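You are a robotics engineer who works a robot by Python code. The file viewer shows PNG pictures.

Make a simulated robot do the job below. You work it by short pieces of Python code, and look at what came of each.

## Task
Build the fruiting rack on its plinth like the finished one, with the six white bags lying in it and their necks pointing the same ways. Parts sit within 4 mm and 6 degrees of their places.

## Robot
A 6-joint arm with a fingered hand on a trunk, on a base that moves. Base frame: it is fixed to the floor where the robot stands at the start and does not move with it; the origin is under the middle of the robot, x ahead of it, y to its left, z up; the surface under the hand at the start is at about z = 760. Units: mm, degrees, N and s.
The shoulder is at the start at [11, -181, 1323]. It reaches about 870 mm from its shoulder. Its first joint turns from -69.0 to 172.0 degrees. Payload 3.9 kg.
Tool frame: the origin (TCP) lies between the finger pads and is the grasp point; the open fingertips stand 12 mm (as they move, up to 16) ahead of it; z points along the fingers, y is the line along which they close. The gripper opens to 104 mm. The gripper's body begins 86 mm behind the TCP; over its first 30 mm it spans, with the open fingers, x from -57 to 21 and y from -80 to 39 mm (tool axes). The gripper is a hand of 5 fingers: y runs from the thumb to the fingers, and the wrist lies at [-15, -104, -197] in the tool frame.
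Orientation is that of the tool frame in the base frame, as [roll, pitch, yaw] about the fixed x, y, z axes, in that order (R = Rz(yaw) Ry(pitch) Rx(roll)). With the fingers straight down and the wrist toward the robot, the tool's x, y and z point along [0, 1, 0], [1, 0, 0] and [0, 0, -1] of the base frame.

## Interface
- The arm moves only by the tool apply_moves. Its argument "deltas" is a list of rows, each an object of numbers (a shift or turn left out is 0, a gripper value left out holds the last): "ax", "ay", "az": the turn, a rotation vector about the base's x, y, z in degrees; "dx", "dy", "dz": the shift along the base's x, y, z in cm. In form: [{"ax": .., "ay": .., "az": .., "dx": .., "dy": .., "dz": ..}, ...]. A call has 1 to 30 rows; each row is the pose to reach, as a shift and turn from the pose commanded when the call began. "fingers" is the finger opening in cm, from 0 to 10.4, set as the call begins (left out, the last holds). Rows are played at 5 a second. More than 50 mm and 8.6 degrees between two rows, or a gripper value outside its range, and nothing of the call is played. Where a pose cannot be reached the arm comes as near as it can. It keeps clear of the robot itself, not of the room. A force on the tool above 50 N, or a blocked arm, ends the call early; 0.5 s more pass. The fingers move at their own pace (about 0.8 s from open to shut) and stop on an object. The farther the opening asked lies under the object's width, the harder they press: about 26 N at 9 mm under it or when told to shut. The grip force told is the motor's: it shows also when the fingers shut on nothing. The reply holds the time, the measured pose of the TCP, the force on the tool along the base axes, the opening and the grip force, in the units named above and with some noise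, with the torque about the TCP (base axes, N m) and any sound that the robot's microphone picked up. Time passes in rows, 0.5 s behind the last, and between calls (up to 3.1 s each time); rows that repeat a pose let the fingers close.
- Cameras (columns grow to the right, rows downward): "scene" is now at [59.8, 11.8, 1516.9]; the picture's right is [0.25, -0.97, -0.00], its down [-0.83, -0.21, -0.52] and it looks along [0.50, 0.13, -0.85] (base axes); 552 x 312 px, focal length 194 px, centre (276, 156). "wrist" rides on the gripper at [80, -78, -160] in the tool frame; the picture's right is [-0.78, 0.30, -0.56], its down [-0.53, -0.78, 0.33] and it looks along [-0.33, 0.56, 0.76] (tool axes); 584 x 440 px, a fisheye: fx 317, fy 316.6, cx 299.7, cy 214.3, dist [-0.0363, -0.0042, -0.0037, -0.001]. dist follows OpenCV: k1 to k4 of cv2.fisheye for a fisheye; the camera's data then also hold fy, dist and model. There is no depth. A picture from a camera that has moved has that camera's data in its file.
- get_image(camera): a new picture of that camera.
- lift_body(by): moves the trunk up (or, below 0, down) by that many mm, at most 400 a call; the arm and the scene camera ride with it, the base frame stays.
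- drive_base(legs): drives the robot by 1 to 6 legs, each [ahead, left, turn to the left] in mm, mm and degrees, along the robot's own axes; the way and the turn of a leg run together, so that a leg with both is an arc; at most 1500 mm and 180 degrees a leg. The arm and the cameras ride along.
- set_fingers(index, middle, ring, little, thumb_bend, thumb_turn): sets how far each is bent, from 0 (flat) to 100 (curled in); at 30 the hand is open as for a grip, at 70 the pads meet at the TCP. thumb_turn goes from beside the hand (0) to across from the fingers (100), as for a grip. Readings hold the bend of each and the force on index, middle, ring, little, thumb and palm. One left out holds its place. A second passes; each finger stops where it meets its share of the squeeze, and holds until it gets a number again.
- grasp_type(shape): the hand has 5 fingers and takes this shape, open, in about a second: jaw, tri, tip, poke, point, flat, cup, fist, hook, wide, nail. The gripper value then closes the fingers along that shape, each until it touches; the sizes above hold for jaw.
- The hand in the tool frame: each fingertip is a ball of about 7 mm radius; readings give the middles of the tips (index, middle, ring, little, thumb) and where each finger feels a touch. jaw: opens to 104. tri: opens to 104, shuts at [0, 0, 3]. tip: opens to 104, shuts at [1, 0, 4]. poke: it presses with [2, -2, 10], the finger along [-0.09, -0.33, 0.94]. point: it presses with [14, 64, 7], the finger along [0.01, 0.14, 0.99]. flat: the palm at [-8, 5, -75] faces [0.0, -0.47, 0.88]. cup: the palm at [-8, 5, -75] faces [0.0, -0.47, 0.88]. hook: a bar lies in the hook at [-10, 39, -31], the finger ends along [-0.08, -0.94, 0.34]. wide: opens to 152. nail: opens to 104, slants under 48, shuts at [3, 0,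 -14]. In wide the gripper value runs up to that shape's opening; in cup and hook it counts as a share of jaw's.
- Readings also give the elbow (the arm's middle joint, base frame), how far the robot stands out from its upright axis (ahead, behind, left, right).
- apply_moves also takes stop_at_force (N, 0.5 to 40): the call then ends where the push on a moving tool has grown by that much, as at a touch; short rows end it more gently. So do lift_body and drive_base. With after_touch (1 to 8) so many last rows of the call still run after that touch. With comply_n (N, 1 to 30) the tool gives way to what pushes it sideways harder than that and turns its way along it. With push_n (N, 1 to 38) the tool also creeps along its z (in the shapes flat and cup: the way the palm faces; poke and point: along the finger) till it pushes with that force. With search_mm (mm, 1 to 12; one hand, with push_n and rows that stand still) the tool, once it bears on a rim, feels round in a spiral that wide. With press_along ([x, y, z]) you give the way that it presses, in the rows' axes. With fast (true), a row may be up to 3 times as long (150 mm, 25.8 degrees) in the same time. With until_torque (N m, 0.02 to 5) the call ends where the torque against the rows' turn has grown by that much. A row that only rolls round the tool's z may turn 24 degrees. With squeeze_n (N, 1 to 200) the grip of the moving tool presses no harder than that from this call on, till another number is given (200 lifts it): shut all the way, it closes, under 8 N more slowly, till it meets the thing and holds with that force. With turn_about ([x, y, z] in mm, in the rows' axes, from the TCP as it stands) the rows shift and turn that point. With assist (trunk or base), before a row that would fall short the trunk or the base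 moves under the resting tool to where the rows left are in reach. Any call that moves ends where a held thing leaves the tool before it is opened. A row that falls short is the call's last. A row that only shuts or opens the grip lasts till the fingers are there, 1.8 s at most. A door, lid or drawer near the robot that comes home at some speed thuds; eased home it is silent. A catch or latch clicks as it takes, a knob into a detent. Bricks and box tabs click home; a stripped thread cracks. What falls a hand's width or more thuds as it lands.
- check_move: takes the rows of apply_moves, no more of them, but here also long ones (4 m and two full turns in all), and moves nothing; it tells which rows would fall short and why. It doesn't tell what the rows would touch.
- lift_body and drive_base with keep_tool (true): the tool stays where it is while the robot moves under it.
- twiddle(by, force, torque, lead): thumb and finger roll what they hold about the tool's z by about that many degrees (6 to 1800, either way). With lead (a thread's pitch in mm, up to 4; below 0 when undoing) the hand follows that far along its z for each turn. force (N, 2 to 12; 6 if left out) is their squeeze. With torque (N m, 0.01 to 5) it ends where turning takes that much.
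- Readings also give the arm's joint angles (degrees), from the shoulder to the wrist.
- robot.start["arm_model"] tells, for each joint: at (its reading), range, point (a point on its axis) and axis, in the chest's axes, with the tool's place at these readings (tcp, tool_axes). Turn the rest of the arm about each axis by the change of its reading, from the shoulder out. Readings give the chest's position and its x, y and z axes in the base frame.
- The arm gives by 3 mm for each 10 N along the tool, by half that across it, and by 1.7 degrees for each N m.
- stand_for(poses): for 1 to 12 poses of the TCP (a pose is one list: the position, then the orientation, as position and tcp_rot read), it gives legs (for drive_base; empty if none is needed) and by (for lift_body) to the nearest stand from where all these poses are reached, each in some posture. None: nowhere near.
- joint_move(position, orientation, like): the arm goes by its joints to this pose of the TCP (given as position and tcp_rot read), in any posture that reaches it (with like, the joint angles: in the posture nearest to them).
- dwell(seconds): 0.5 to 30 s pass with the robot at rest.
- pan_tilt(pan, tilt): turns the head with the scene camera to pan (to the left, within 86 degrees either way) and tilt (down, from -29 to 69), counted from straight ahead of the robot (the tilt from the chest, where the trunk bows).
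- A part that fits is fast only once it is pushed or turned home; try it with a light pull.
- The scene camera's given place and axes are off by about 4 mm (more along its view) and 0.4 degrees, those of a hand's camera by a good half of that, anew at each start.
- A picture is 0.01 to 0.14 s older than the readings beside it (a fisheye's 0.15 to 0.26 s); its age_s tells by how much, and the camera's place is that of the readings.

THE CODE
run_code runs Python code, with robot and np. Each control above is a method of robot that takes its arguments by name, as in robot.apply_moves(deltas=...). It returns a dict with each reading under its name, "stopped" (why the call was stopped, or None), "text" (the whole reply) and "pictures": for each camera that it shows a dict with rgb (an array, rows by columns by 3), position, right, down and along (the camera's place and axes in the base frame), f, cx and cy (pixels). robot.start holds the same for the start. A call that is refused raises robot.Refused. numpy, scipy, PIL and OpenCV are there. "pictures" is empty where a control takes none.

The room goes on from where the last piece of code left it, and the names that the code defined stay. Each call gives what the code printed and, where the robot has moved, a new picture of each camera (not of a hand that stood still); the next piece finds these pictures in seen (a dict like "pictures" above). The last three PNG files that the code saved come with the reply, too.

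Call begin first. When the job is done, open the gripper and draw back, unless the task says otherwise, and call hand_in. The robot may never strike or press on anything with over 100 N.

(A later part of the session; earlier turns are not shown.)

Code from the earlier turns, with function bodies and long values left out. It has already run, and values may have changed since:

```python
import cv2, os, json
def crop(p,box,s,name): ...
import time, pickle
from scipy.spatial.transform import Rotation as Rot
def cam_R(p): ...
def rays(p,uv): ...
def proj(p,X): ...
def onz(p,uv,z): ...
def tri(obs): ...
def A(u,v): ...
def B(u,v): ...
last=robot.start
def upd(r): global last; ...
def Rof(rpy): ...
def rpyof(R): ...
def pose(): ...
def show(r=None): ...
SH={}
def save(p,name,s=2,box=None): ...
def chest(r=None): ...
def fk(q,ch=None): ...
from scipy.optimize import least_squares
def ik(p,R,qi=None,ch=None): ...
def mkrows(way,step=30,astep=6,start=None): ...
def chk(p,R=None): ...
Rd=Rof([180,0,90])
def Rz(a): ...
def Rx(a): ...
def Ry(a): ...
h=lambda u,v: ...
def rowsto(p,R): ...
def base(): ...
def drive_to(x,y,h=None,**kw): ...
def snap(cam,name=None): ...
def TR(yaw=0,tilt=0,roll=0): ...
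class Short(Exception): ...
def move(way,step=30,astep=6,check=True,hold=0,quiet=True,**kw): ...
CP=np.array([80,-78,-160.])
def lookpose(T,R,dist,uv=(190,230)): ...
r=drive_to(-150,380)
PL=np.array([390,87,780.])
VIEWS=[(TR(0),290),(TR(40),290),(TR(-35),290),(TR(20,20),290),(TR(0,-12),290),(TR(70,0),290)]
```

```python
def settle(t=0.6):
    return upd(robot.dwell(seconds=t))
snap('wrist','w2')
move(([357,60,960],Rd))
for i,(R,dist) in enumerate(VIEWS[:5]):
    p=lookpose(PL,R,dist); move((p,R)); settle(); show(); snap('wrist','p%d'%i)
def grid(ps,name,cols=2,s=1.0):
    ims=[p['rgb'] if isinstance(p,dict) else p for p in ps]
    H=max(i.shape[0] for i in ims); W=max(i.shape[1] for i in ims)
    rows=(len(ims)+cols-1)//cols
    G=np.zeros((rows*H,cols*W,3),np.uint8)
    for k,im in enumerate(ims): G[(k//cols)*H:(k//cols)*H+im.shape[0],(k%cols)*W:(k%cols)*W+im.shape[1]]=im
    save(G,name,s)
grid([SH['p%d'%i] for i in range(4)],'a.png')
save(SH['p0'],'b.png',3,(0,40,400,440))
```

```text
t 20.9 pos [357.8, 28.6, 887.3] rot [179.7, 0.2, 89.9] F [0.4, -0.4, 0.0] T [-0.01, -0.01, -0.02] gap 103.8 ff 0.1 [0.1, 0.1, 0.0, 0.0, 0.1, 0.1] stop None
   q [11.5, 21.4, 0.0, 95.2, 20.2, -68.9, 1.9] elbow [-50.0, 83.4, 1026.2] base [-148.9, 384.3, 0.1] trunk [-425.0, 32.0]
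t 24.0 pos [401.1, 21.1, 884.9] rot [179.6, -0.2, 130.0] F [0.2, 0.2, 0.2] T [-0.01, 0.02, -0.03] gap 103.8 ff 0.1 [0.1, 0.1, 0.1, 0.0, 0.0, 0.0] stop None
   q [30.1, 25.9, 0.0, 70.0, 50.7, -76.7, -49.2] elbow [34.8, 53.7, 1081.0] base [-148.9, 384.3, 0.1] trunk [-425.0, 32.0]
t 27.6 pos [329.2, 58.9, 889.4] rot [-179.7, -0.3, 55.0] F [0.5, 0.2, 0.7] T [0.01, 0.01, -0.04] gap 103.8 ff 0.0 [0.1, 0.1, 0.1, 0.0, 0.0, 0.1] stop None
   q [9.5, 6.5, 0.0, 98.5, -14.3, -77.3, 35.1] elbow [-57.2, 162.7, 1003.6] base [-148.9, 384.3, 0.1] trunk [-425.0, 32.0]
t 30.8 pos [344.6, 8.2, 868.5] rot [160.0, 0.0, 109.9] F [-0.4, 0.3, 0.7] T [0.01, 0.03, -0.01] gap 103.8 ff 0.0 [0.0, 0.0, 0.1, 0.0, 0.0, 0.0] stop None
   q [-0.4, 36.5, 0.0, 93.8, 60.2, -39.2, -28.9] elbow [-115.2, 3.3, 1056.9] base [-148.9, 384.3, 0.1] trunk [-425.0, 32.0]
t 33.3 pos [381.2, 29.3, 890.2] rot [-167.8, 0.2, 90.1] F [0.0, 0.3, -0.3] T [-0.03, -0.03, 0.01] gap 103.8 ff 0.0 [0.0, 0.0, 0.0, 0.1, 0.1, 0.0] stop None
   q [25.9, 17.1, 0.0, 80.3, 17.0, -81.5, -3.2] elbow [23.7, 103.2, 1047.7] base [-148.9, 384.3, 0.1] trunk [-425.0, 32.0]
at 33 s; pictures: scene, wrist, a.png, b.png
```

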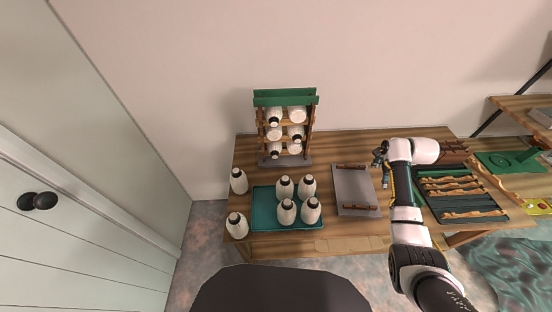

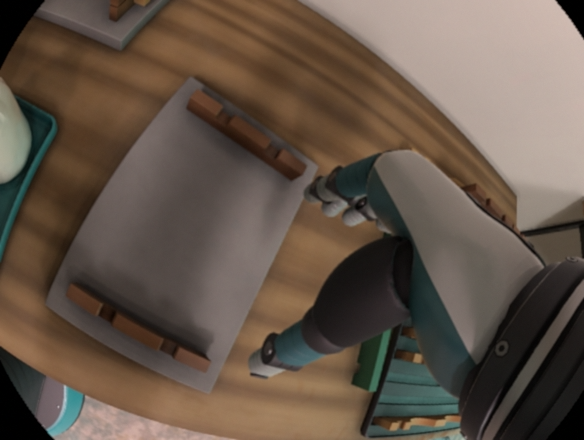

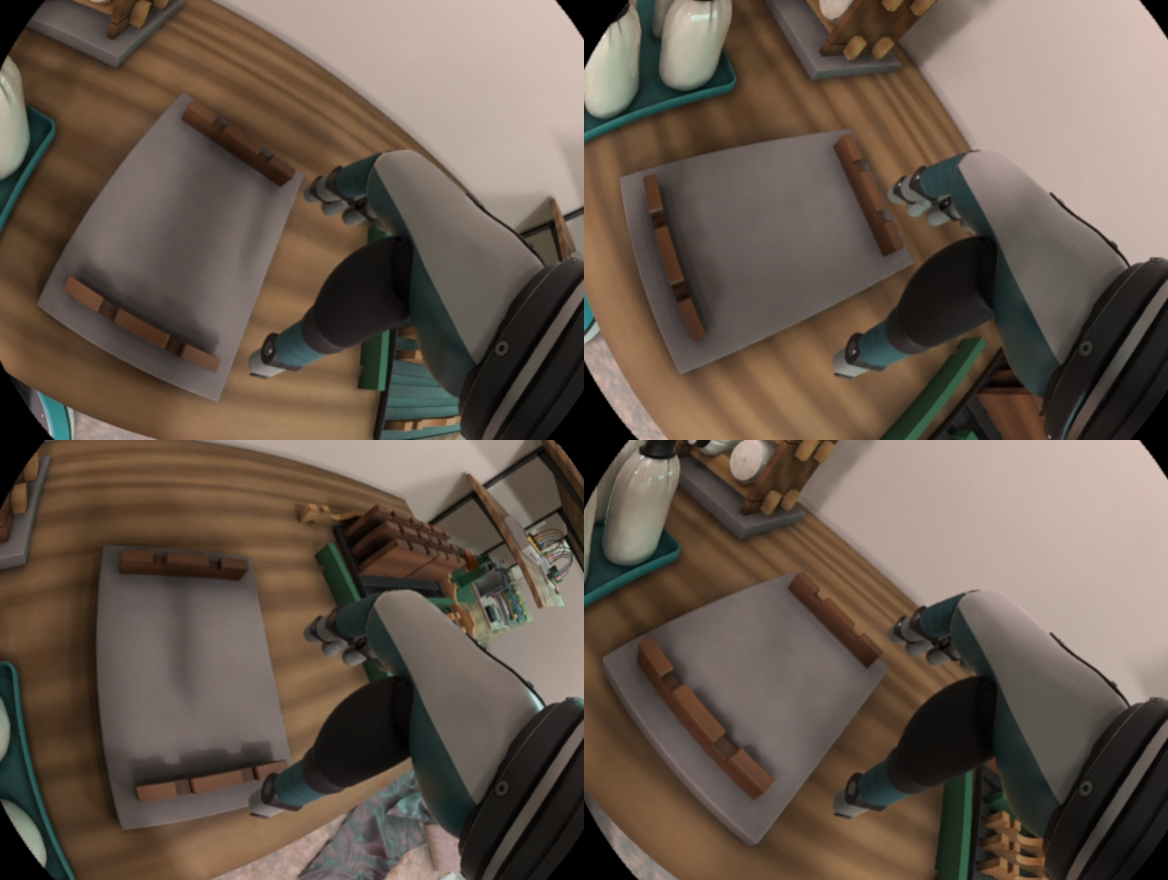

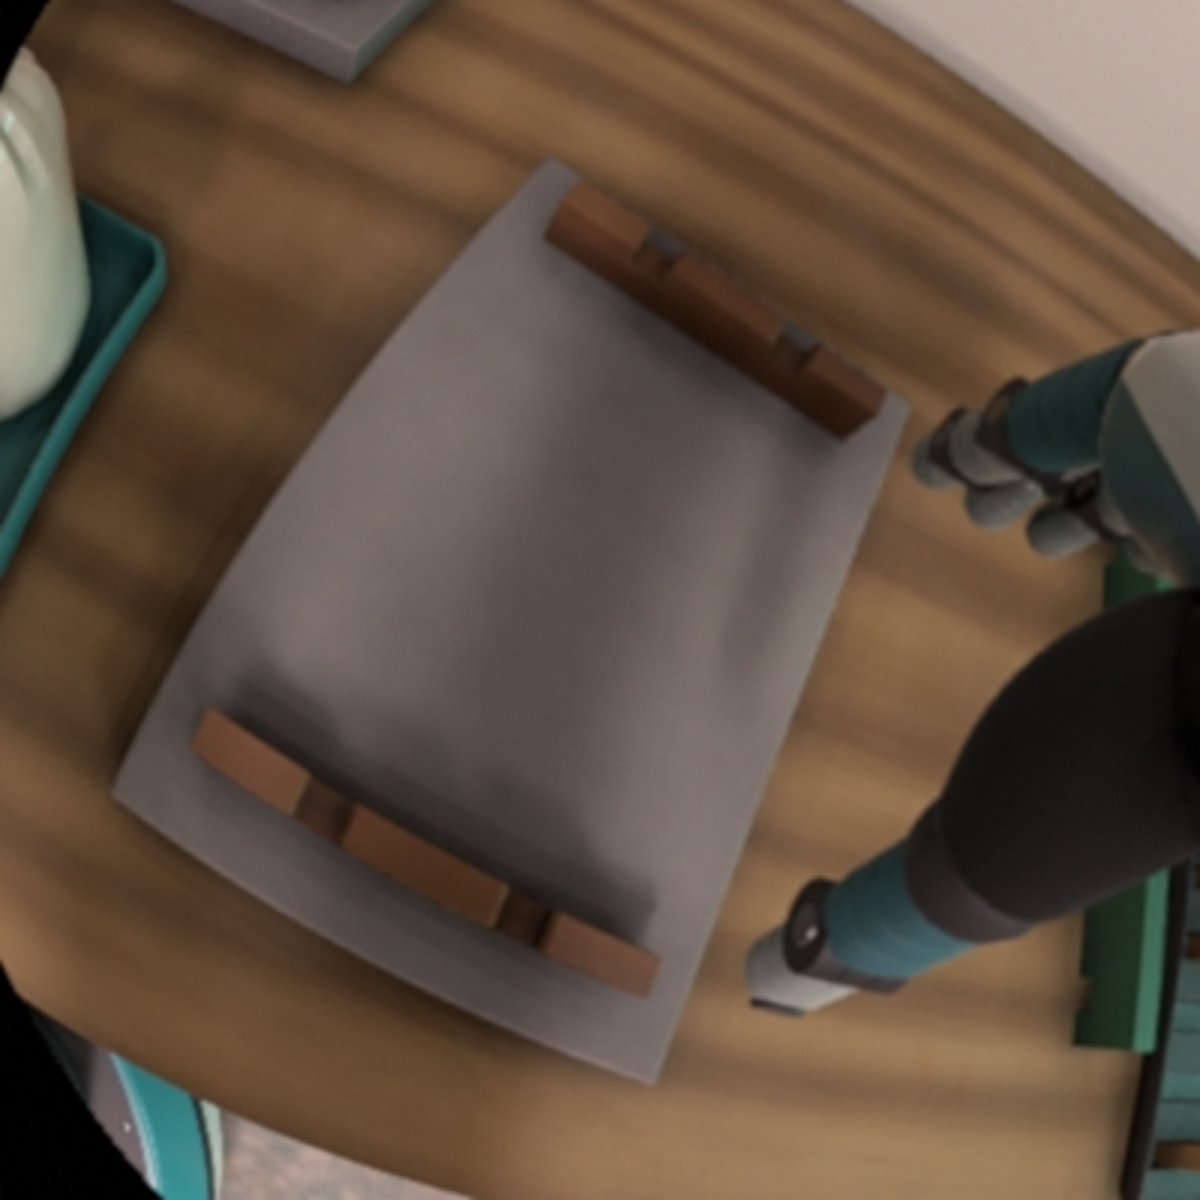

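```python
HP=np.array([[6,59,3,10],[-11,59,4,10],[-28,60,0,10],[-43,57,-19,10],[0,-60,2,10],[6,60,-30,14],[-20,60,-35,14],[-43,55,-50,14],[6,35,-70,18],[-20,35,-70,18],[-43,30,-80,18],
 [0,-55,-30,14],[0,-45,-65,20],[-15,-10,-100,38],[-15,-45,-125,40],[-15,-75,-160,45],[80,-78,-160,28],[50,-85,-165,30],[-15,-104,-197,50]],float)
def spheres(q,p=None,R=None,ch=None):
    pp,RR,pts=fk(q,ch)
    if p is None: p,R=pp,RR
    S=[np.r_[p+R@h[:3],h[3]] for h in HP]
    e=pts[3]; a=pts[4]; w=pts[5]
    # forearm axis
    cp,cR=ch or chest()
    q2=np.array(q,float); q2[4]+=180; w2=fk(q2,ch)[2][5]; wa=(w+w2)/2
    for t in np.linspace(0,1,6): S.append(np.r_[a+(wa-a)*t,50])
    S.append(np.r_[w,55]); S.append(np.r_[w+(w-wa)*0.4,50]); S.append(np.r_[e,70]); S.append(np.r_[(e+a)/2,60])
    return np.array(S)
OBS={}
def obox(name,c,half,yaw=0): OBS[name]=(np.array(c,float),np.array(half,float),yaw)
obox('table',(478,35,730),(295,615,30),7.7)
obox('wall',(850,85,1200),(50,2000,1200),7.7)
obox('model',(580,412,940),(75,135,180),8)
obox('shelf',(680,-1075,1010),(175,520,20),7.7)
obox('shelf2',(680,-1075,1320),(175,520,30),7.7)
obox('bags',(290,330,830),(95,90,75),8)
obox('bags2',(260,570,830),(135,50,75),8)
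def clear(S,skip=()):
    out={}
    for n,(c,hf,yaw) in OBS.items():
        if n in skip: continue
        l=(S[:,:3]-c)@Rz(yaw); d=np.abs(l)-hf
        dd=np.linalg.norm(np.maximum(d,0),axis=1)+np.minimum(d.max(1),0)-S[:,3]
        out[n]=(round(float(dd.min())),int(dd.argmin()))
    return out
def plan(way,skip=(),lim=60,verbose=True):
    if isinstance(way,tuple): way=[way]
    rows=mkrows(way,40,8); p0,R0=pose(); q=np.array(last['joint angles']); worst={}; em=0
    for r in rows:
        p=p0+10*np.array([r['dx'],r['dy'],r['dz']]); R=Rot.from_rotvec(np.radians([r['ax'],r['ay'],r['az']])).as_matrix()@R0
        q,e=ik(p,R,q); em=max(em,e)
        for n,v in clear(spheres(q,p,R),skip).items():
            if n not in worst or v[0]<worst[n][0]: worst[n]=v
    t=robot.check_move(deltas=mkrows(way,step=max(40,1),astep=8)[:30] if len(rows)<=30 else mkrows(way,150,25))['text'].split('\n')[0]
    if verbose: print('plan',np.round(way[-1][0]),'q',np.round(q),'ikerr %.0f'%em,{n:v for n,v in worst.items() if v[0]<lim},t[:260])
    return worst,em,t
for T,R,d in (([590,310,880],TR(70,30),330),([590,310,1000],TR(70,45),330),([590,310,880],TR(90,40),330),([520,410,950],TR(35,40),400),([520,410,900],TR(45,30),400)):
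    p=lookpose(T,R,d); plan([([380,30,1000],None),(p,R)])
```

```text
plan [603. 184. 980.] q [ 66.  13.   0.  21.  69. -69. -90.] ikerr 78 {'model': (35, 0)} would fall short: row 11, 12, 13, 14 (row 11: the arm is stretched; short by 13.0 mm and 4.0 degrees; the last pose is in reach with the trunk moved by -350.0 mm; with assist the robot looks for a place from which the rows are in reach)
plan [ 595.  163. 1067.] q [ 69.  18.   0.  22.  85. -76. -90.] ikerr 68 {} would fall short: row 12, 13, 14, 15 (row 12: the arm is stretched; short by 5.0 mm and 2.0 degrees; no clear posture reaches the last pose from here; it does with the base 100.0 mm ahead and 0.0 to the left and the trunk moved by -300.0; with assist the robot
plan [645. 180. 959.] q [  65.   13.    0.   22.   75.  -75. -100.] ikerr 165 {'model': (46, 0)} would fall short: row 10, 11, 12, 13, 14, 15, 16 (row 10: the arm is stretched; short by 13.0 mm and 4.0 degrees; no clear posture reaches the last pose from here; it does with the base 200.0 mm ahead and 0.0 to the left and the trunk moved by -300.0; with ass
plan [ 392.  259. 1061.] q [ 11.   7.   0. 118.  44. -59. -28.] ikerr 0 {} every row is in reach
plan [ 436.  255. 1043.] q [ 25.   9.   0. 102.  51. -72. -35.] ikerr 0 {'model': (22, 2)} every row is in reach
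at 33 s; pictures: scene, wrist
```

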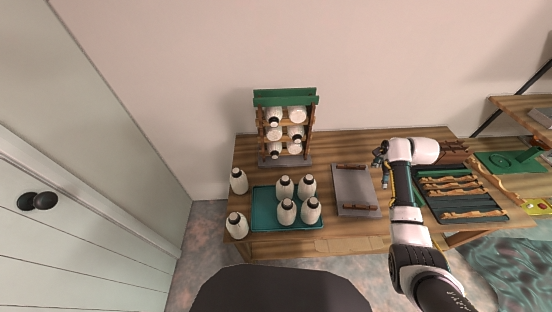

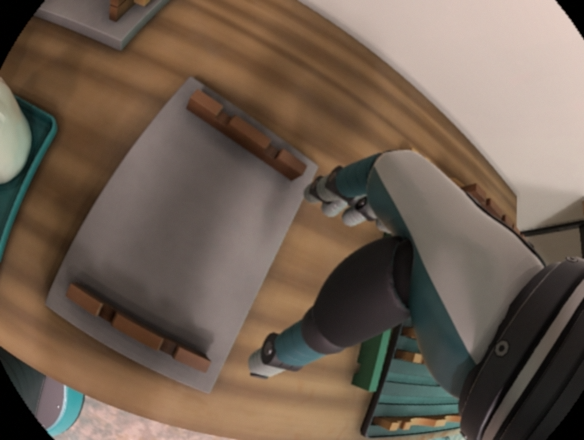

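```python
vs=[([540,380,900],TR(55,25),400),([540,380,960],TR(35,35),400),([560,330,900],TR(55,25),330)]
move(([380,30,1000],Rd))
for i,(T,R,d) in enumerate(vs):
    p=lookpose(T,R,d); w,em,t=plan((p,R))
    if min(v[0] for v in w.values())>25 and t.startswith('every'):
        move((p,R)); settle(); snap('wrist','m%d'%i); save(SH['m%d'%i],'abc'[i]+'.png',2.6,(0,0,420,440))
```

```text
plan [ 491.  223. 1057.] q [ 44.  12.   0.  76.  60. -80. -49.] ikerr 0 {'model': (-4, 0)} every row is in reach
plan [ 420.  235. 1087.] q [ 20.  10.   0. 113.  44. -67. -23.] ikerr 0 {'model': (45, 2)} every row is in reach
plan [ 545.  213. 1010.] q [ 58.  11.   0.  41.  62. -72. -68.] ikerr 0 {'model': (-2, 0)} every row is in reach
at 37 s; pictures: scene, wrist, b.png
```

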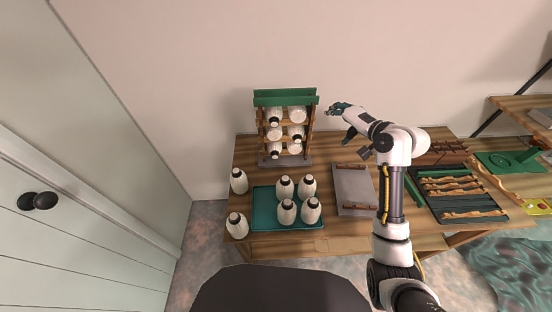

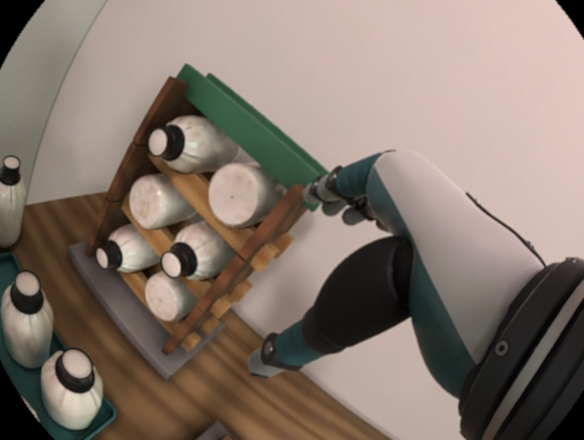

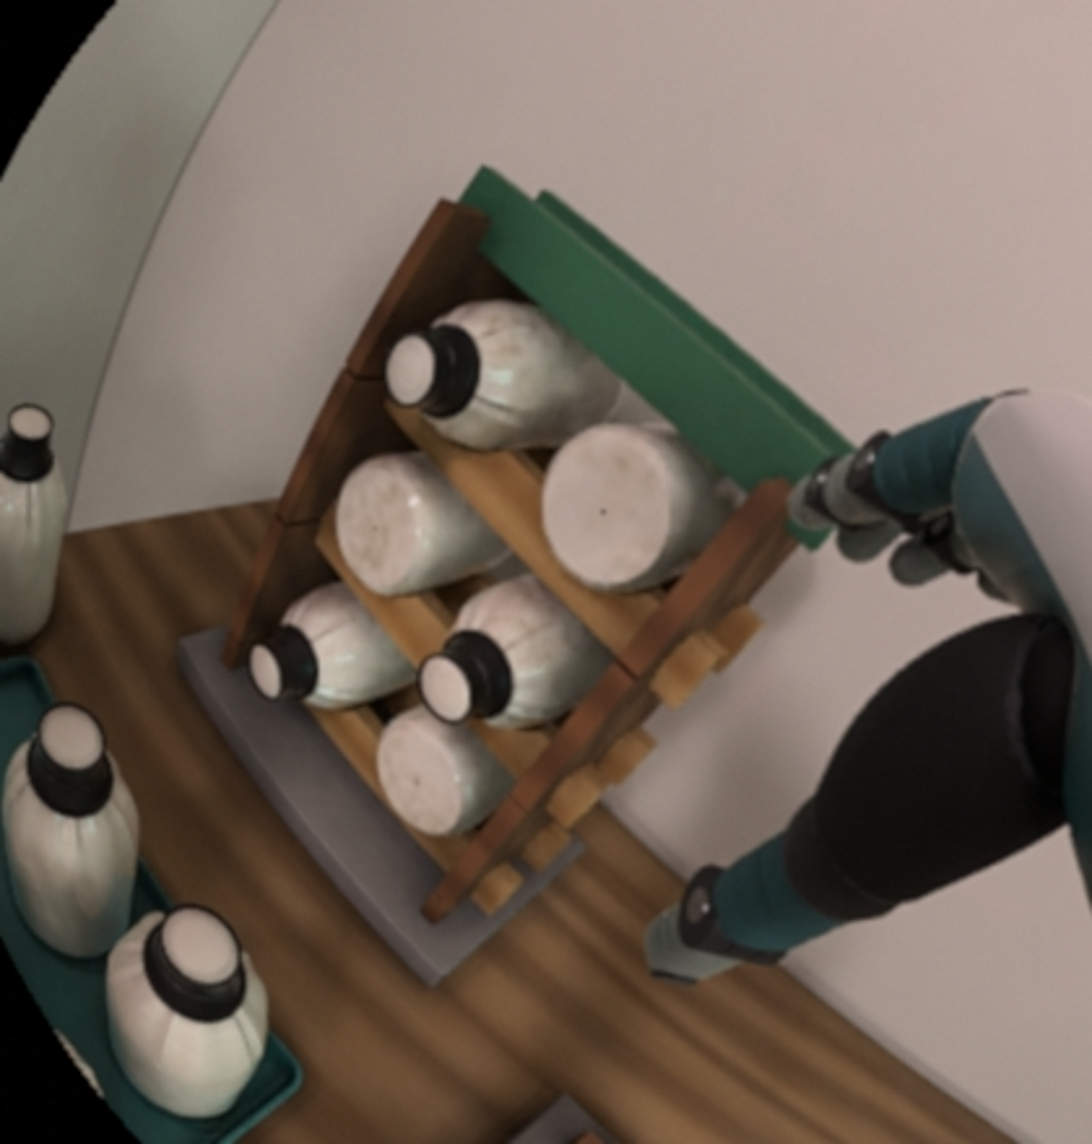

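```python
def chest_at(x,y,h,dz=0):
    return np.array([x,y,1321.5+dz])+Rz(h)@np.array([-30,-3,0]), Rz(h)
def edge_dist(x,y): return (203-x)*np.cos(np.radians(7.7))-y*np.sin(np.radians(7.7))
def virt(p,T,f=700,W=900,H=900,up=(0,0,1)):
    z=np.array(T,float)-p['position']; z/=np.linalg.norm(z); x=np.cross(z,up); x/=np.linalg.norm(x); y=np.cross(z,x)
    u,v=np.meshgrid(np.arange(W),np.arange(H))
    d=((u-W/2)/f)[...,None]*x+((v-H/2)/f)[...,None]*y+z
    uv=proj(p,p['position']+d.reshape(-1,3)*100).reshape(H,W,2).astype(np.float32)
    im=cv2.remap(p['rgb'],uv[...,0],uv[...,1],cv2.INTER_CUBIC)
    return dict(rgb=im,position=p['position'],right=x,down=y,along=z,f=f,cx=W/2,cy=H/2)
for T,R,d in (([590,310,900],TR(80,35),380),([590,310,900],TR(90,45),380)):
    p=lookpose(T,R,d); print(p)
    for b in ((-90,100,30),(-70,0,30),(-70,0,45),(-60,-50,20),(-90,150,45),(-90,150,30)):
        q,e=ik(p,R,[30,20,0,80,60,-70,-50],chest_at(*b)); print(b,round(edge_dist(*b[:2])),np.round(q),round(e))
```

```text
[ 612.09  139.23 1016.6 ]
(-90, 100, 30) 277 [ 42.  31.   0.  56.  90. -73. -70.] 0
(-70, 0, 30) 271 [ 42.  20.   0.  63.  78. -68. -63.] 0
(-70, 0, 45) 271 [ 22.  44.   0.  79.  96. -53. -56.] 0
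(-60, -50, 20) 267 [ 56.   3.   0.  42.  68. -66. -72.] 0
(-90, 150, 45) 270 [ 12.  64.   0.  67. 130. -58. -77.] 0
(-90, 150, 30) 270 [ 41.  37.   0.  55.  95. -75. -73.] 0
[641.41 127.91 986.29]
(-90, 100, 30) 277 [ 57.  31.   0.  22.  96. -81. -97.] 40
(-70, 0, 30) 271 [ 59.  22.   0.  22.  93. -75. -96.] 28
(-70, 0, 45) 271 [ 52.  39.   0.  21. 106. -80. -98.] 3
(-60, -50, 20) 267 [ 62.   7.   0.  22.  85. -68. -95.] 47
(-90, 150, 45) 270 [  45.   52.    0.   20.  115.  -88. -101.] 23
(-90, 150, 30) 270 [ 56.  35.   0.  22.  98. -85. -98.] 43
at 37 s; pictures: none, as the robot has not moved
```

```python
def rob(p,R=None):
    b=base(); P=np.array([b[0],b[1],0])+Rz(b[2])@np.array(p,float)
    return (P, Rz(b[2])@(Rd if R is None else R))
move([([360,150,1087],None),rob((470,-290,1050))])
drive_to(-75,0,35); show()
for i,(T,R,d) in enumerate((([590,310,900],TR(80,35),380),([590,310,860],TR(75,40),340),([590,310,1000],TR(75,45),340))):
    p=lookpose(T,R,d); w,em,t=plan((p,R))
    if min(v[0] for v in w.values())>25 and t.startswith('every'):
        move((p,R)); settle(); snap('wrist','ms%d'%i); v=virt(SH['ms%d'%i],T,f=750,W=800,H=1000); SH['vms%d'%i]=v; save(v,'abc'[i]+'.png',1)
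```

```text
t 44.7 pos [474.2, 36.8, 1049.1] rot [-179.9, -0.1, 125.8] F [-0.1, 0.4, 0.4] T [-0.02, 0.01, -0.02] gap 103.8 ff 0.0 [0.0, 0.0, 0.0, 0.0, 0.0, 0.0] stop None
   q [19.2, 16.6, 0.0, 121.7, 16.4, -102.5, 8.5] elbow [200.2, -147.9, 1032.6] base [-73.2, -5.4, 35.2] trunk [-425.0, 32.0]
plan [ 612.  139. 1017.] q [ 37.  27.   0.  68.  83. -65. -60.] ikerr 0 {} every row is in reach
plan [607. 162. 943.] q [ 34.  23.   0.  58.  89. -54. -74.] ikerr 0 {} every row is in reach
plan [ 605.  156. 1071.] q [ 32.  29.   0.  80.  87. -54. -54.] ikerr 0 {} every row is in reach
at 52 s; pictures: scene, wrist, a.png, b.png, c.png
```

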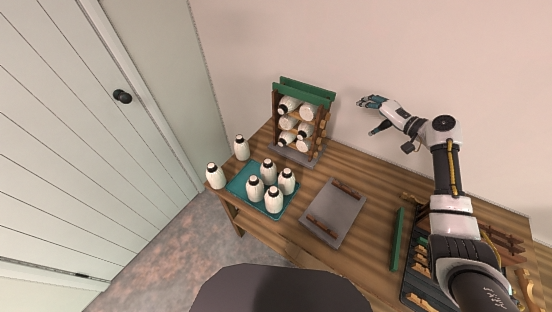

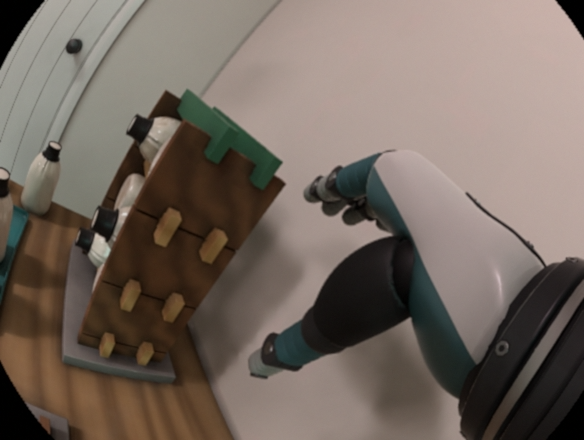

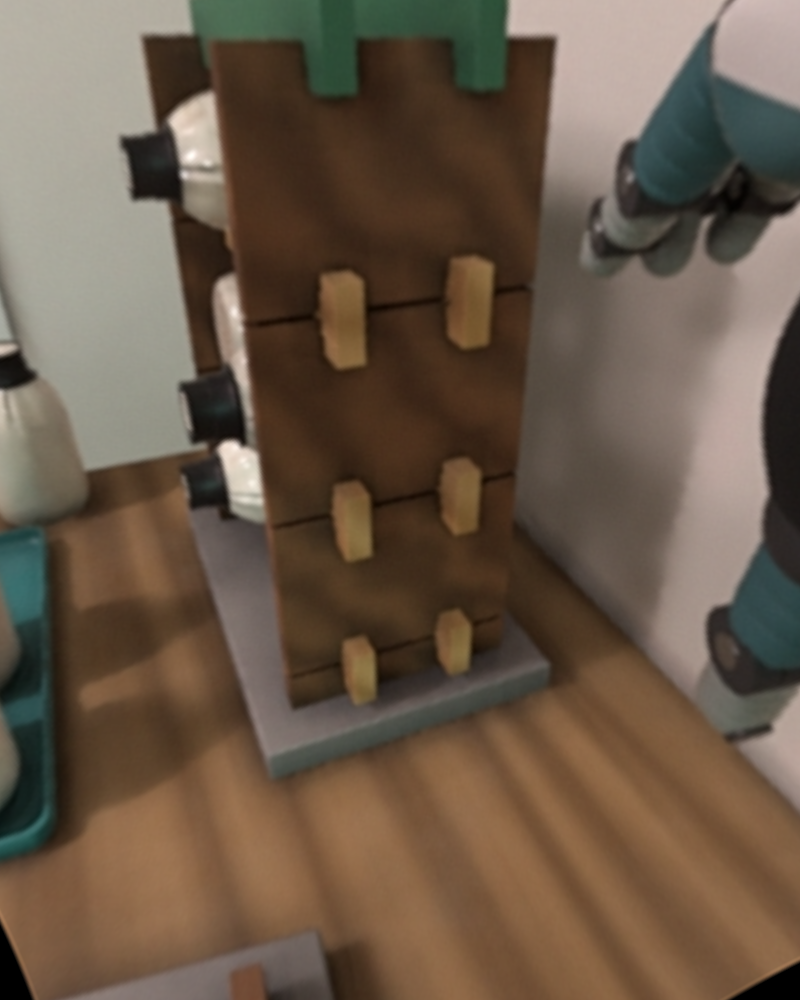

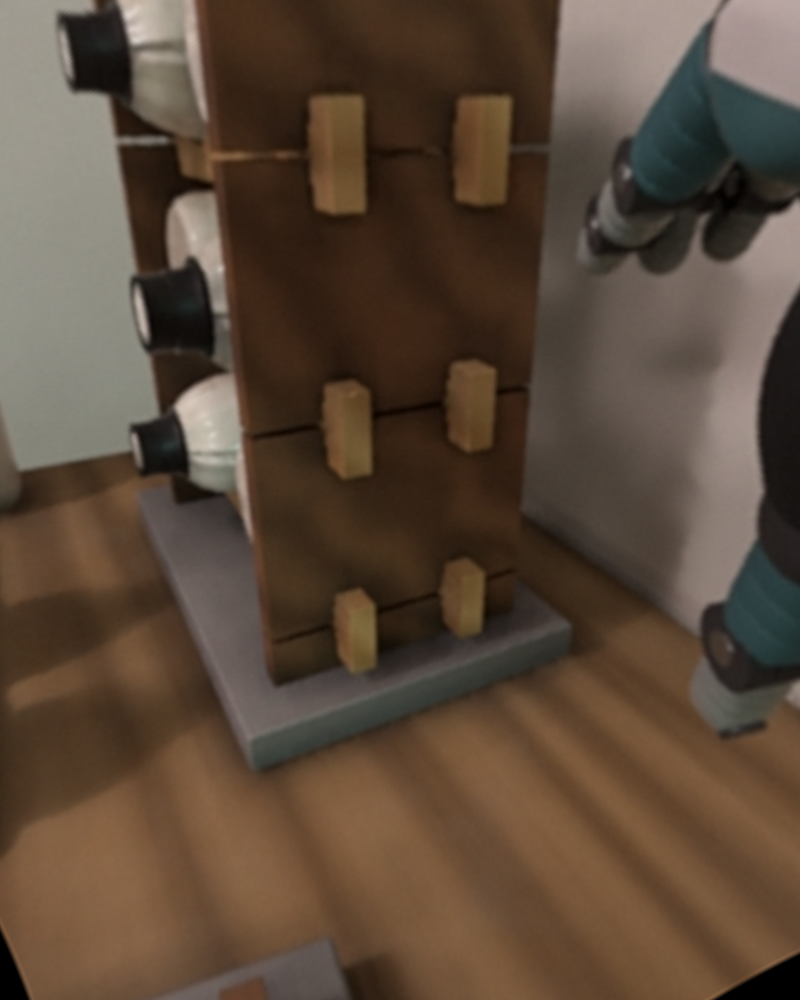

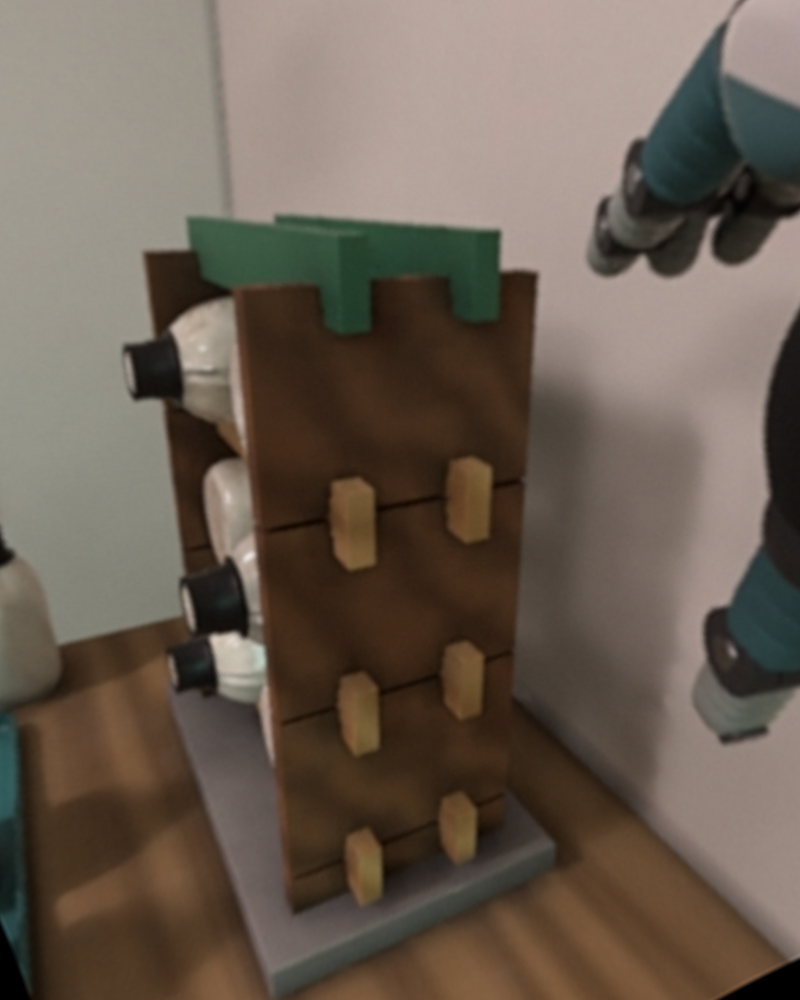

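```python
c0=lambda u,v:(u/3-1/3,40+v/3-1/3)
p0,p1,p2,p3,p4=[SH['p%d'%i] for i in range(5)]
print(tri([(p0,c0(553,158)),(p1,(267,130)),(p2,(104,106)),(p3,(206,132)),(p4,(193,77))]))
print(tri([(p0,c0(912,407)),(p1,(329,264)),(p2,(252,119)),(p3,(303,223)),(p4,(318,167))]))
print(tri([(p0,c0(655,1082)),(p1,(97,373)),(p3,(168,399)),(p4,(210,393))]))
print(tri([(p0,c0(113,792)),(p1,(37,178)),(p2,(123,388)),(p3,(19,218)),(p4,(47,304))]))
v0,v1,v2=SH['vms0'],SH['vms1'],SH['vms2']
for n,o in dict(pl_top_fr=[(v0,(272,758)),(v1,(253,738)),(v2,(274,970))],pl_bot_fr=[(v0,(274,778)),(v1,(256,770)),(v2,(276,993))],pl_top_br=[(v0,(549,663)),(v1,(570,624)),(v2,(555,845))],
  top_f=[(v0,(218,42)),(v2,(243,290))],top_b=[(v0,(556,38)),(v2,(538,272))],top_lf=[(v0,(143,35)),(v2,(145,253))],
  j2f=[(v0,(250,324)),(v1,(216,157)),(v2,(262,531))],j2b=[(v0,(532,287)),(v1,(549,148)),(v2,(523,482))],
  j1f=[(v0,(276,526)),(v1,(250,438)),(v2,(281,723))],j0f=[(v0,(293,676)),(v1,(274,642)),(v2,(294,878))],sillf=[(v0,(295,708)),(v1,(277,686)),(v2,(296,912))],
  r3tl=[(v0,(335,273)),(v1,(333,96)),(v2,(349,485))],r3tr=[(v0,(364,272)),(v1,(365,95)),(v2,(375,483))],r3bl=[(v0,(338,369)),(v1,(336,215)),(v2,(351,571))],
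  r3btl=[(v0,(467,259)),(v1,(483,97)),(v2,(467,463))],r1tl=[(v0,(355,646)),(v1,(353,601)),(v2,(363,845))],r1bl=[(v0,(357,705)),(v1,(355,673)),(v2,(365,906))],
  gbl=[(v0,(328,97)),(v2,(341,334))]).items():
    X,e=tri(o); print(n,X,np.round(e,1))
```

```text
(array([524.58, 177.96, 778.25]), [0.8392898638441869, 0.8039879445089085, 1.1706897356938022, 2.9683099065424448, 1.5424478837979723])
(array([518.99,   8.37, 788.38]), [0.6563322051897155, 2.54083529539441, 0.8446723446324473, 2.954614128944191, 0.636032900030036])
(array([261.85,   3.37, 782.21]), [1.8077753526569786, 1.1717942325664379, 4.9336094690005075, 1.1613638684578715])
(array([259.67, 172.96, 780.53]), [0.9574084340433677, 0.9441367401712396, 1.681912885585615, 1.3372277271372255, 0.5720995083112526])
pl_top_fr [509.44 264.76 784.26] [1.5 2.  2.3]
pl_bot_fr [509.47 269.64 761.36] [0.9 1.8 2.7]
pl_top_br [673.98 286.22 786.47] [1.9 2.2 2.9]
top_f [ 523.08  282.58 1098.43] [0.7 0.6]
top_b [ 645.63  296.89 1099.09] [0. 0.]
top_lf [ 496.72  466.23 1098.69] [0.6 0.5]
j2f [ 523.08  290.78 1003.56] [2.8 6.4 3.1]
j2b [ 648.71  303.87 1004.37] [2.3 1.1 1.8]
j1f [525.04 291.79 906.76] [2.  5.  2.8]
j0f [525.93 291.13 810.86] [1.2 2.7 2. ]
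sillf [525.58 292.55 785.17] [1.  2.6 2.4]
r3tl [ 558.63  285.44 1021.34] [4.9 2.2 3.3]
r3tr [ 569.14  283.78 1021.52] [4.1 2.1 3.3]
r3bl [556.08 276.45 986.78] [2.6 1.4 2.5]
r3btl [ 614.42  293.23 1021.35] [3.2 1.4 2. ]
r1tl [559.22 281.97 831.2 ] [3.4 2.3 3.4]
r1bl [557.08 273.55 798.73] [1.2 2.6 3. ]
gbl [ 555.85  275.32 1082.84] [1.6 1.4]
at 52 s; pictures: none, as the robot has not moved
```

```python
for i in range(4):
    r=settle(0.5); p=snap('wrist'); R=Rof(r['tcp_rot'])
    print(r['position'],r['tcp_rot'],p['position'],R.T@(p['position']-r['position']),R.T@p['along'],p['along'],r['joint angles'],r['chest position'],r['force'])
for k in ['p0','p1','p2','p3','p4','ms0','ms1']:
    p=SH[k]; R=Rof(p['rot']); print(k,R.T@(p['position']-p['tcp']),np.degrees(Rot.from_matrix(R.T@cam_R(p)).as_rotvec()))
```

```text
[604.5, 153.6, 1071.7] [135.0, -0.3, 165.1] [ 485.9   12.3 1129.8] [  78.58  -77.33 -158.91] [-0.34  0.56  0.76] [ 0.56  0.81 -0.14] [31.3, 28.9, 0.0, 81.8, 85.9, -53.4, -52.3] [-97.0, -22.3, 1322.9] [-0.2, 0.0, 0.2]
[604.6, 153.7, 1071.8] [135.0, -0.3, 165.1] [ 485.9   12.3 1129.8] [  78.65  -77.48 -158.93] [-0.34  0.56  0.76] [ 0.56  0.81 -0.14] [31.3, 28.9, 0.0, 81.8, 85.9, -53.4, -52.3] [-97.0, -22.3, 1322.9] [-0.4, -0.2, 0.4]
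[604.5, 153.7, 1071.8] [134.9, -0.2, 164.9] [ 485.9   12.3 1129.8] [  77.87  -77.28 -159.33] [-0.33  0.56  0.76] [ 0.56  0.81 -0.14] [31.3, 28.9, 0.0, 81.8, 85.9, -53.4, -52.3] [-97.0, -22.3, 1322.9] [1.0, -0.6, 0.1]
[604.5, 153.7, 1071.8] [134.9, -0.3, 165.0] [ 485.9   12.3 1129.8] [  78.26  -77.28 -159.14] [-0.33  0.56  0.76] [ 0.56  0.81 -0.14] [31.3, 28.9, 0.0, 81.8, 85.9, -53.4, -52.3] [-97.0, -22.3, 1322.9] [-0.1, -0.2, 0.0]
p0 [  80.   -78.9 -160.3] [-38.46  38.55 143.5 ]
p1 [  78.97  -77.07 -161.07] [-38.65  38.58 143.52]
p2 [  81.34  -76.61 -159.78] [-38.49  38.45 143.54]
p3 [  79.85  -76.88 -158.87] [-38.57  38.4  143.56]
p4 [  80.87  -78.24 -160.47] [-38.53  38.5  143.56]
ms0 [  79.61  -78.39 -160.26] [-38.69  38.44 143.57]
ms1 [  79.34  -77.66 -161.04] [-38.5   38.47 143.64]
at 54 s; pictures: scene, wrist
```

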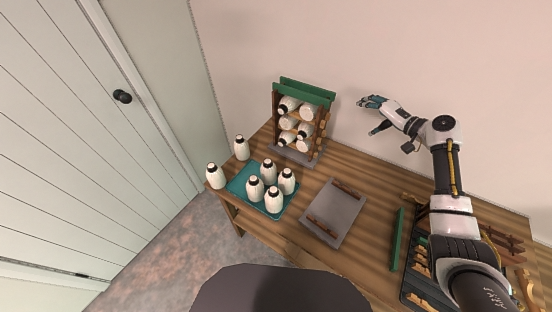

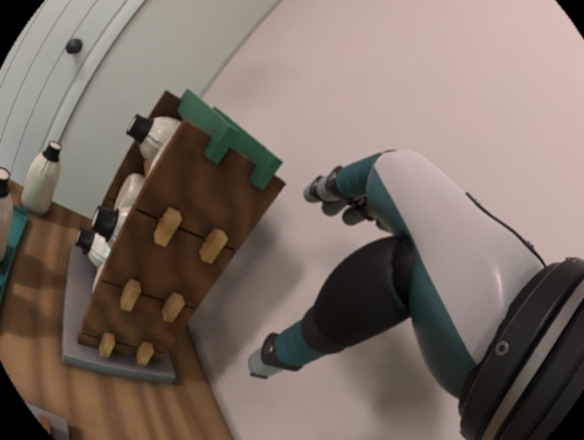

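```python
from scipy.ndimage import map_coordinates, gaussian_filter
HE=np.zeros(6)   # camera-frame shift (mm), rotvec (deg)
def cor(p,he=None,ex=None):
    he=HE if he is None else he
    if p.get('model')!='fisheye': he=HS
    if ex is not None: he=he+ex
    R=cam_R(p); R2=R@Rot.from_rotvec(np.radians(he[3:])).as_matrix()
    d=dict(p); d['position']=p['position']+R@he[:3]; d['right'],d['down'],d['along']=R2.T
    return d
HS=np.zeros(6)
def prism(prof,t):
    # prof: list of (u,w), counter-clockwise; thickness t along v. returns edges (a,b,n1,n2)
    P=np.array(prof,float); n=len(P); E=[]; N=[]
    for i in range(n):
        d=P[(i+1)%n]-P[i]; nn=np.array([d[1],0,-d[0]]); N.append(nn/np.linalg.norm(nn))
    for i in range(n):
        a,b=P[i],P[(i+1)%n]
        for s in (-1,1): E.append([[a[0],s*t/2,a[1]],[b[0],s*t/2,b[1]],N[i],[0,s,0]])
        if N[i]@N[i-1]<0.8: E.append([[a[0],-t/2,a[1]],[a[0],t/2,a[1]],N[i],N[i-1]])
    return np.array(E,float)
class Ob:
    def __init__(s,prof,t,pos,R,use=True):
        s.prof=np.array(prof,float); s.t=t; s.pos=np.array(pos,float); s.R=R; s.use=use
        E=prism(prof,t); s.E=E@R.T; s.E[:,:2]+=s.pos
from matplotlib.path import Path as MPath
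def occluded(C,X,obs,eps=0.6):
    occ=np.zeros(len(X),bool)
    for o in obs:
        c=(C-o.pos)@o.R; x=(X-o.pos)@o.R; d=x-c; L=np.linalg.norm(d,axis=1)
        lo=np.array([o.prof[:,0].min(),-o.t/2,o.prof[:,1].min()])+0.15; hi=np.array([o.prof[:,0].max(),o.t/2,o.prof[:,1].max()])-0.15
        with np.errstate(divide='ignore',invalid='ignore'):
            t1=(lo-c)/d; t2=(hi-c)/d
        ta=np.maximum(np.minimum(t1,t2).max(1),0); tb=np.minimum(np.maximum(t1,t2).min(1),1-eps/L)
        ii=np.where((tb>ta)&~occ)[0]
        if len(ii)==0: continue
        ts=ta[ii,None]+(tb-ta)[ii,None]*np.linspace(0,1,12)
        pts=c+d[ii,None,:]*ts[...,None]
        ins=MPath(o.prof).contains_points(pts[...,[0,2]].reshape(-1,2),radius=-0.2).reshape(len(ii),-1).any(1)
        occ[ii[ins]]=True
    return occ
def polymask(polys):
    m=np.zeros((440,584),np.uint8)
    for p in polys: cv2.fillPoly(m,[np.array(p,np.int32)],1)
    u,v=np.meshgrid(np.arange(584),np.arange(440)); m[np.hypot(u-299.7,v-214.3)>322]=1
    return m
M_OPEN=polymask([[(298,185),(335,160),(385,145),(420,148),(470,188),(545,252),(584,250),(584,440),(452,440),(450,400),(405,325),(335,358),(300,376),(255,384),(243,355),(270,328),(298,312),(320,270),(345,245),(372,236),(340,232),(300,206)]])
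def samples(p,obs,step=5,margin=1.5):
    C=p['position']; out=[]
    for k,o in enumerate(obs):
        if not o.use: continue
        for j,(a,b,n1,n2) in enumerate(o.E):
            m=(a+b)/2; v=C-m; v/=np.linalg.norm(v)
            if max(n1@v,n2@v)<0.03: continue
            L=np.linalg.norm(b-a); 
            if L<2*margin+0.5: ts=[0.5]
            else:
                n=max(1,int((L-2*margin)/step+0.5)); ts=(margin+(L-2*margin)*(np.arange(n)+.5)/n)/L
            for t in ts: out.append((k,j,t))
    S=np.array(out); X,_=spts(obs,S)
    return S[~occluded(C,X,obs)]
def spts(obs,S):
    X=np.zeros((len(S),3)); D=np.zeros((len(S),3)); K=S[:,0].astype(int); J=S[:,1].astype(int)
    for k in np.unique(K):
        m=K==k; E=obs[k].E[J[m]]; D[m]=E[:,1]-E[:,0]; X[m]=E[:,0]+D[m]*S[m,2:3]
    return X,D/np.linalg.norm(D,axis=1)[:,None]
def match(p,obs,rad=3,mask=None,step=5,thr=2.0):
    S=samples(p,obs,step); X,D=spts(obs,S); uv=proj(p,X); t=proj(p,X+D*0.5)-uv; tl=np.linalg.norm(t,axis=1); t/=np.maximum(tl,1e-9)[:,None]
    n=np.stack([-t[:,1],t[:,0]],1); H,W=p['rgb'].shape[:2]
    ok=(uv[:,0]>3)&(uv[:,0]<W-4)&(uv[:,1]>3)&(uv[:,1]<H-4)&(tl>0.12)
    if mask is not None: ok&=mask[np.clip(uv[:,1].astype(int),0,H-1),np.clip(uv[:,0].astype(int),0,W-1)]==0
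    S,uv,t,n=S[ok],uv[ok],t[ok],n[ok]
    s=np.arange(-rad-1,rad+1.01,0.25); im=p['rgb'].astype(float)
    prof=0
    for a in (-1.5,-0.5,0.5,1.5):
        P=uv[:,None,:]+n[:,None,:]*s[None,:,None]+t[:,None,:]*a
        prof=prof+np.stack([map_coordinates(im[...,c],[P[...,1],P[...,0]],order=1,mode='nearest') for c in range(3)],-1)/4
    g=np.linalg.norm(prof[:,6:]-prof[:,:-6],axis=-1)/1.5; ss=s[3:-3]
    pk=(g[:,1:-1]>=g[:,:-2])&(g[:,1:-1]>=g[:,2:]); sc=g[:,1:-1]*pk*np.exp(-0.5*(ss[1:-1]/(rad*0.8))**2)
    i=sc.argmax(1)+1; r=np.arange(len(i)); gm=g[r,i]
    den=g[r,i-1]-2*gm+g[r,i+1]; off=ss[i]+0.25*np.where(den<-1e-9,0.5*(g[r,i-1]-g[r,i+1])/np.minimum(den,-1e-9),0)
    ok=(gm>thr)&(sc.max(1)>0)
    return S[ok],(uv+n*off[:,None])[ok],n[ok],np.minimum(gm[ok]/8,1)
def fit(build,x0,pics,sig=None,rads=(5,3,2,2),masks=None,he=False,exsig=None,step=5,verbose=True):
    global HE
    x0=np.array(x0,float); nx=len(x0); x=np.r_[x0,HE if he else [],np.zeros(6*len(pics) if exsig else 0)]
    def cams(x):
        h=x[nx:nx+6] if he else HE; o=nx+(6 if he else 0)
        return [cor(p,h,x[o+6*i:o+6*i+6] if exsig else None) for i,p in enumerate(pics)]
    for rad in rads:
        obs=build(x[:nx]); M=[match(c,obs,rad,(masks[i] if masks else (M_OPEN if c.get('model')=='fisheye' else None)),step) for i,c in enumerate(cams(x))]
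        def res(x,split=False):
            obs=build(x[:nx]); R=[]
            for c,(S,q,n,w) in zip(cams(x),M):
                r=((proj(c,spts(obs,S)[0])-q)*n).sum(1) if len(S) else np.zeros(0)
                R.append(r if split else w*np.sign(r)*np.sqrt(np.log1p((r/(0.25*rad))**2))*0.25*rad)
            if split: return R
            if sig is not None: R.append((x[:nx]-x0)/np.array(sig)*0.7)
            if he: R.append(x[nx:nx+6]/np.array([3,3,3,.4,.4,.4])*0.7)
            if exsig: R.append(x[nx+(6 if he else 0):]/np.tile([exsig[0]]*3+[exsig[1]]*3,len(pics))*1.5)
            return np.concatenate(R)
        s=least_squares(res,x,diff_step=None,x_scale=1.0,max_nfev=15); x=s.x
    sd=np.sqrt(np.diag(np.linalg.pinv(s.jac.T@s.jac)))*0.7
    if he: HE=x[nx:nx+6].copy()
    if verbose:
        print('x',x[:nx],'\nsd',sd[:nx]); print('res',[(len(r),round(float(np.median(np.abs(r))),2)) for r in res(x,True) if len(r)])
        if he: print('HE',HE,sd[nx:nx+6])
        if exsig: print(x[nx+(6 if he else 0):].reshape(-1,6))
    return x[:nx],cams(x)
def overlay(p,obs,s=3,box=None,col=(0,255,255),pts=None,pad=25):
    S=samples(p,obs,1.5,0); uv=proj(p,spts(obs,S)[0]); H,W=p['rgb'].shape[:2]
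    if box is None:
        k=(uv[:,0]>0)&(uv[:,0]<W)&(uv[:,1]>0)&(uv[:,1]<H)
        box=(max(0,int(uv[k,0].min()-pad)),max(0,int(uv[k,1].min()-pad)),min(W,int(uv[k,0].max()+pad)),min(H,int(uv[k,1].max()+pad)))
    im=cv2.resize(p['rgb'][box[1]:box[3],box[0]:box[2]],None,fx=s,fy=s,interpolation=cv2.INTER_CUBIC)
    q=np.round((uv-box[:2]+0.5)*s-0.5).astype(int)
    k=(q[:,0]>=0)&(q[:,0]<im.shape[1])&(q[:,1]>=0)&(q[:,1]<im.shape[0]); im[q[k,1],q[k,0]]=col
    if pts is not None:
        for a in np.round((proj(p,pts)-box[:2]+0.5)*s-0.5).astype(int): cv2.circle(im,(int(a[0]),int(a[1])),2,(255,0,255),-1)
    return im
def rect(L,z0,z1): return [(-L/2,z0),(L/2,z0),(L/2,z1),(-L/2,z1)]
def notched(L,z0,z1,c,w,db,dt):
    P=[(-L/2,z0)]
    if db:
        for s in (-c,c): P+=[(s-w/2,z0),(s-w/2,z0+db),(s+w/2,z0+db),(s+w/2,z0)]
    P+=[(L/2,z0),(L/2,z1)]
    if dt:
        for s in (c,-c): P+=[(s+w/2,z1),(s+w/2,z1-dt),(s-w/2,z1-dt),(s-w/2,z1)]
    return P+[(-L/2,z1)]
def plinth(x):
    cx,cy,yaw,zt,PLn,PW,sc,sl,st,sh,nc,nw,nd=x[:13]; R=Rz(yaw); c=np.array([cx,cy,zt])
    return [Ob(rect(PLn,-24,0),PW,c,R)]+[Ob(notched(sl,0,sh,nc,nw,0,nd),st,c+R@[s*sc,0,0],R@Rz(90)) for s in (-1,1)]
xp=[391.5,90.5,0.8,783,260,168,98,126,12,24,28,14,9]
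PP=[SH['p%d'%i] for i in range(5)]
t=time.time()
xp,cs=fit(plinth,xp,PP,he=True,rads=(7,5,3,2,2)); print(time.time()-t)
grid([overlay(c,plinth(xp),2) for c in cs[:4]],'a.png')
```

```text
Traceback (most recent call last):
  File "code16", line 26, in <module>
    from matplotlib.path import Path as MPath
ModuleNotFoundError: No module named 'matplotlib'
at 54 s; pictures: none, as the robot has not moved
```

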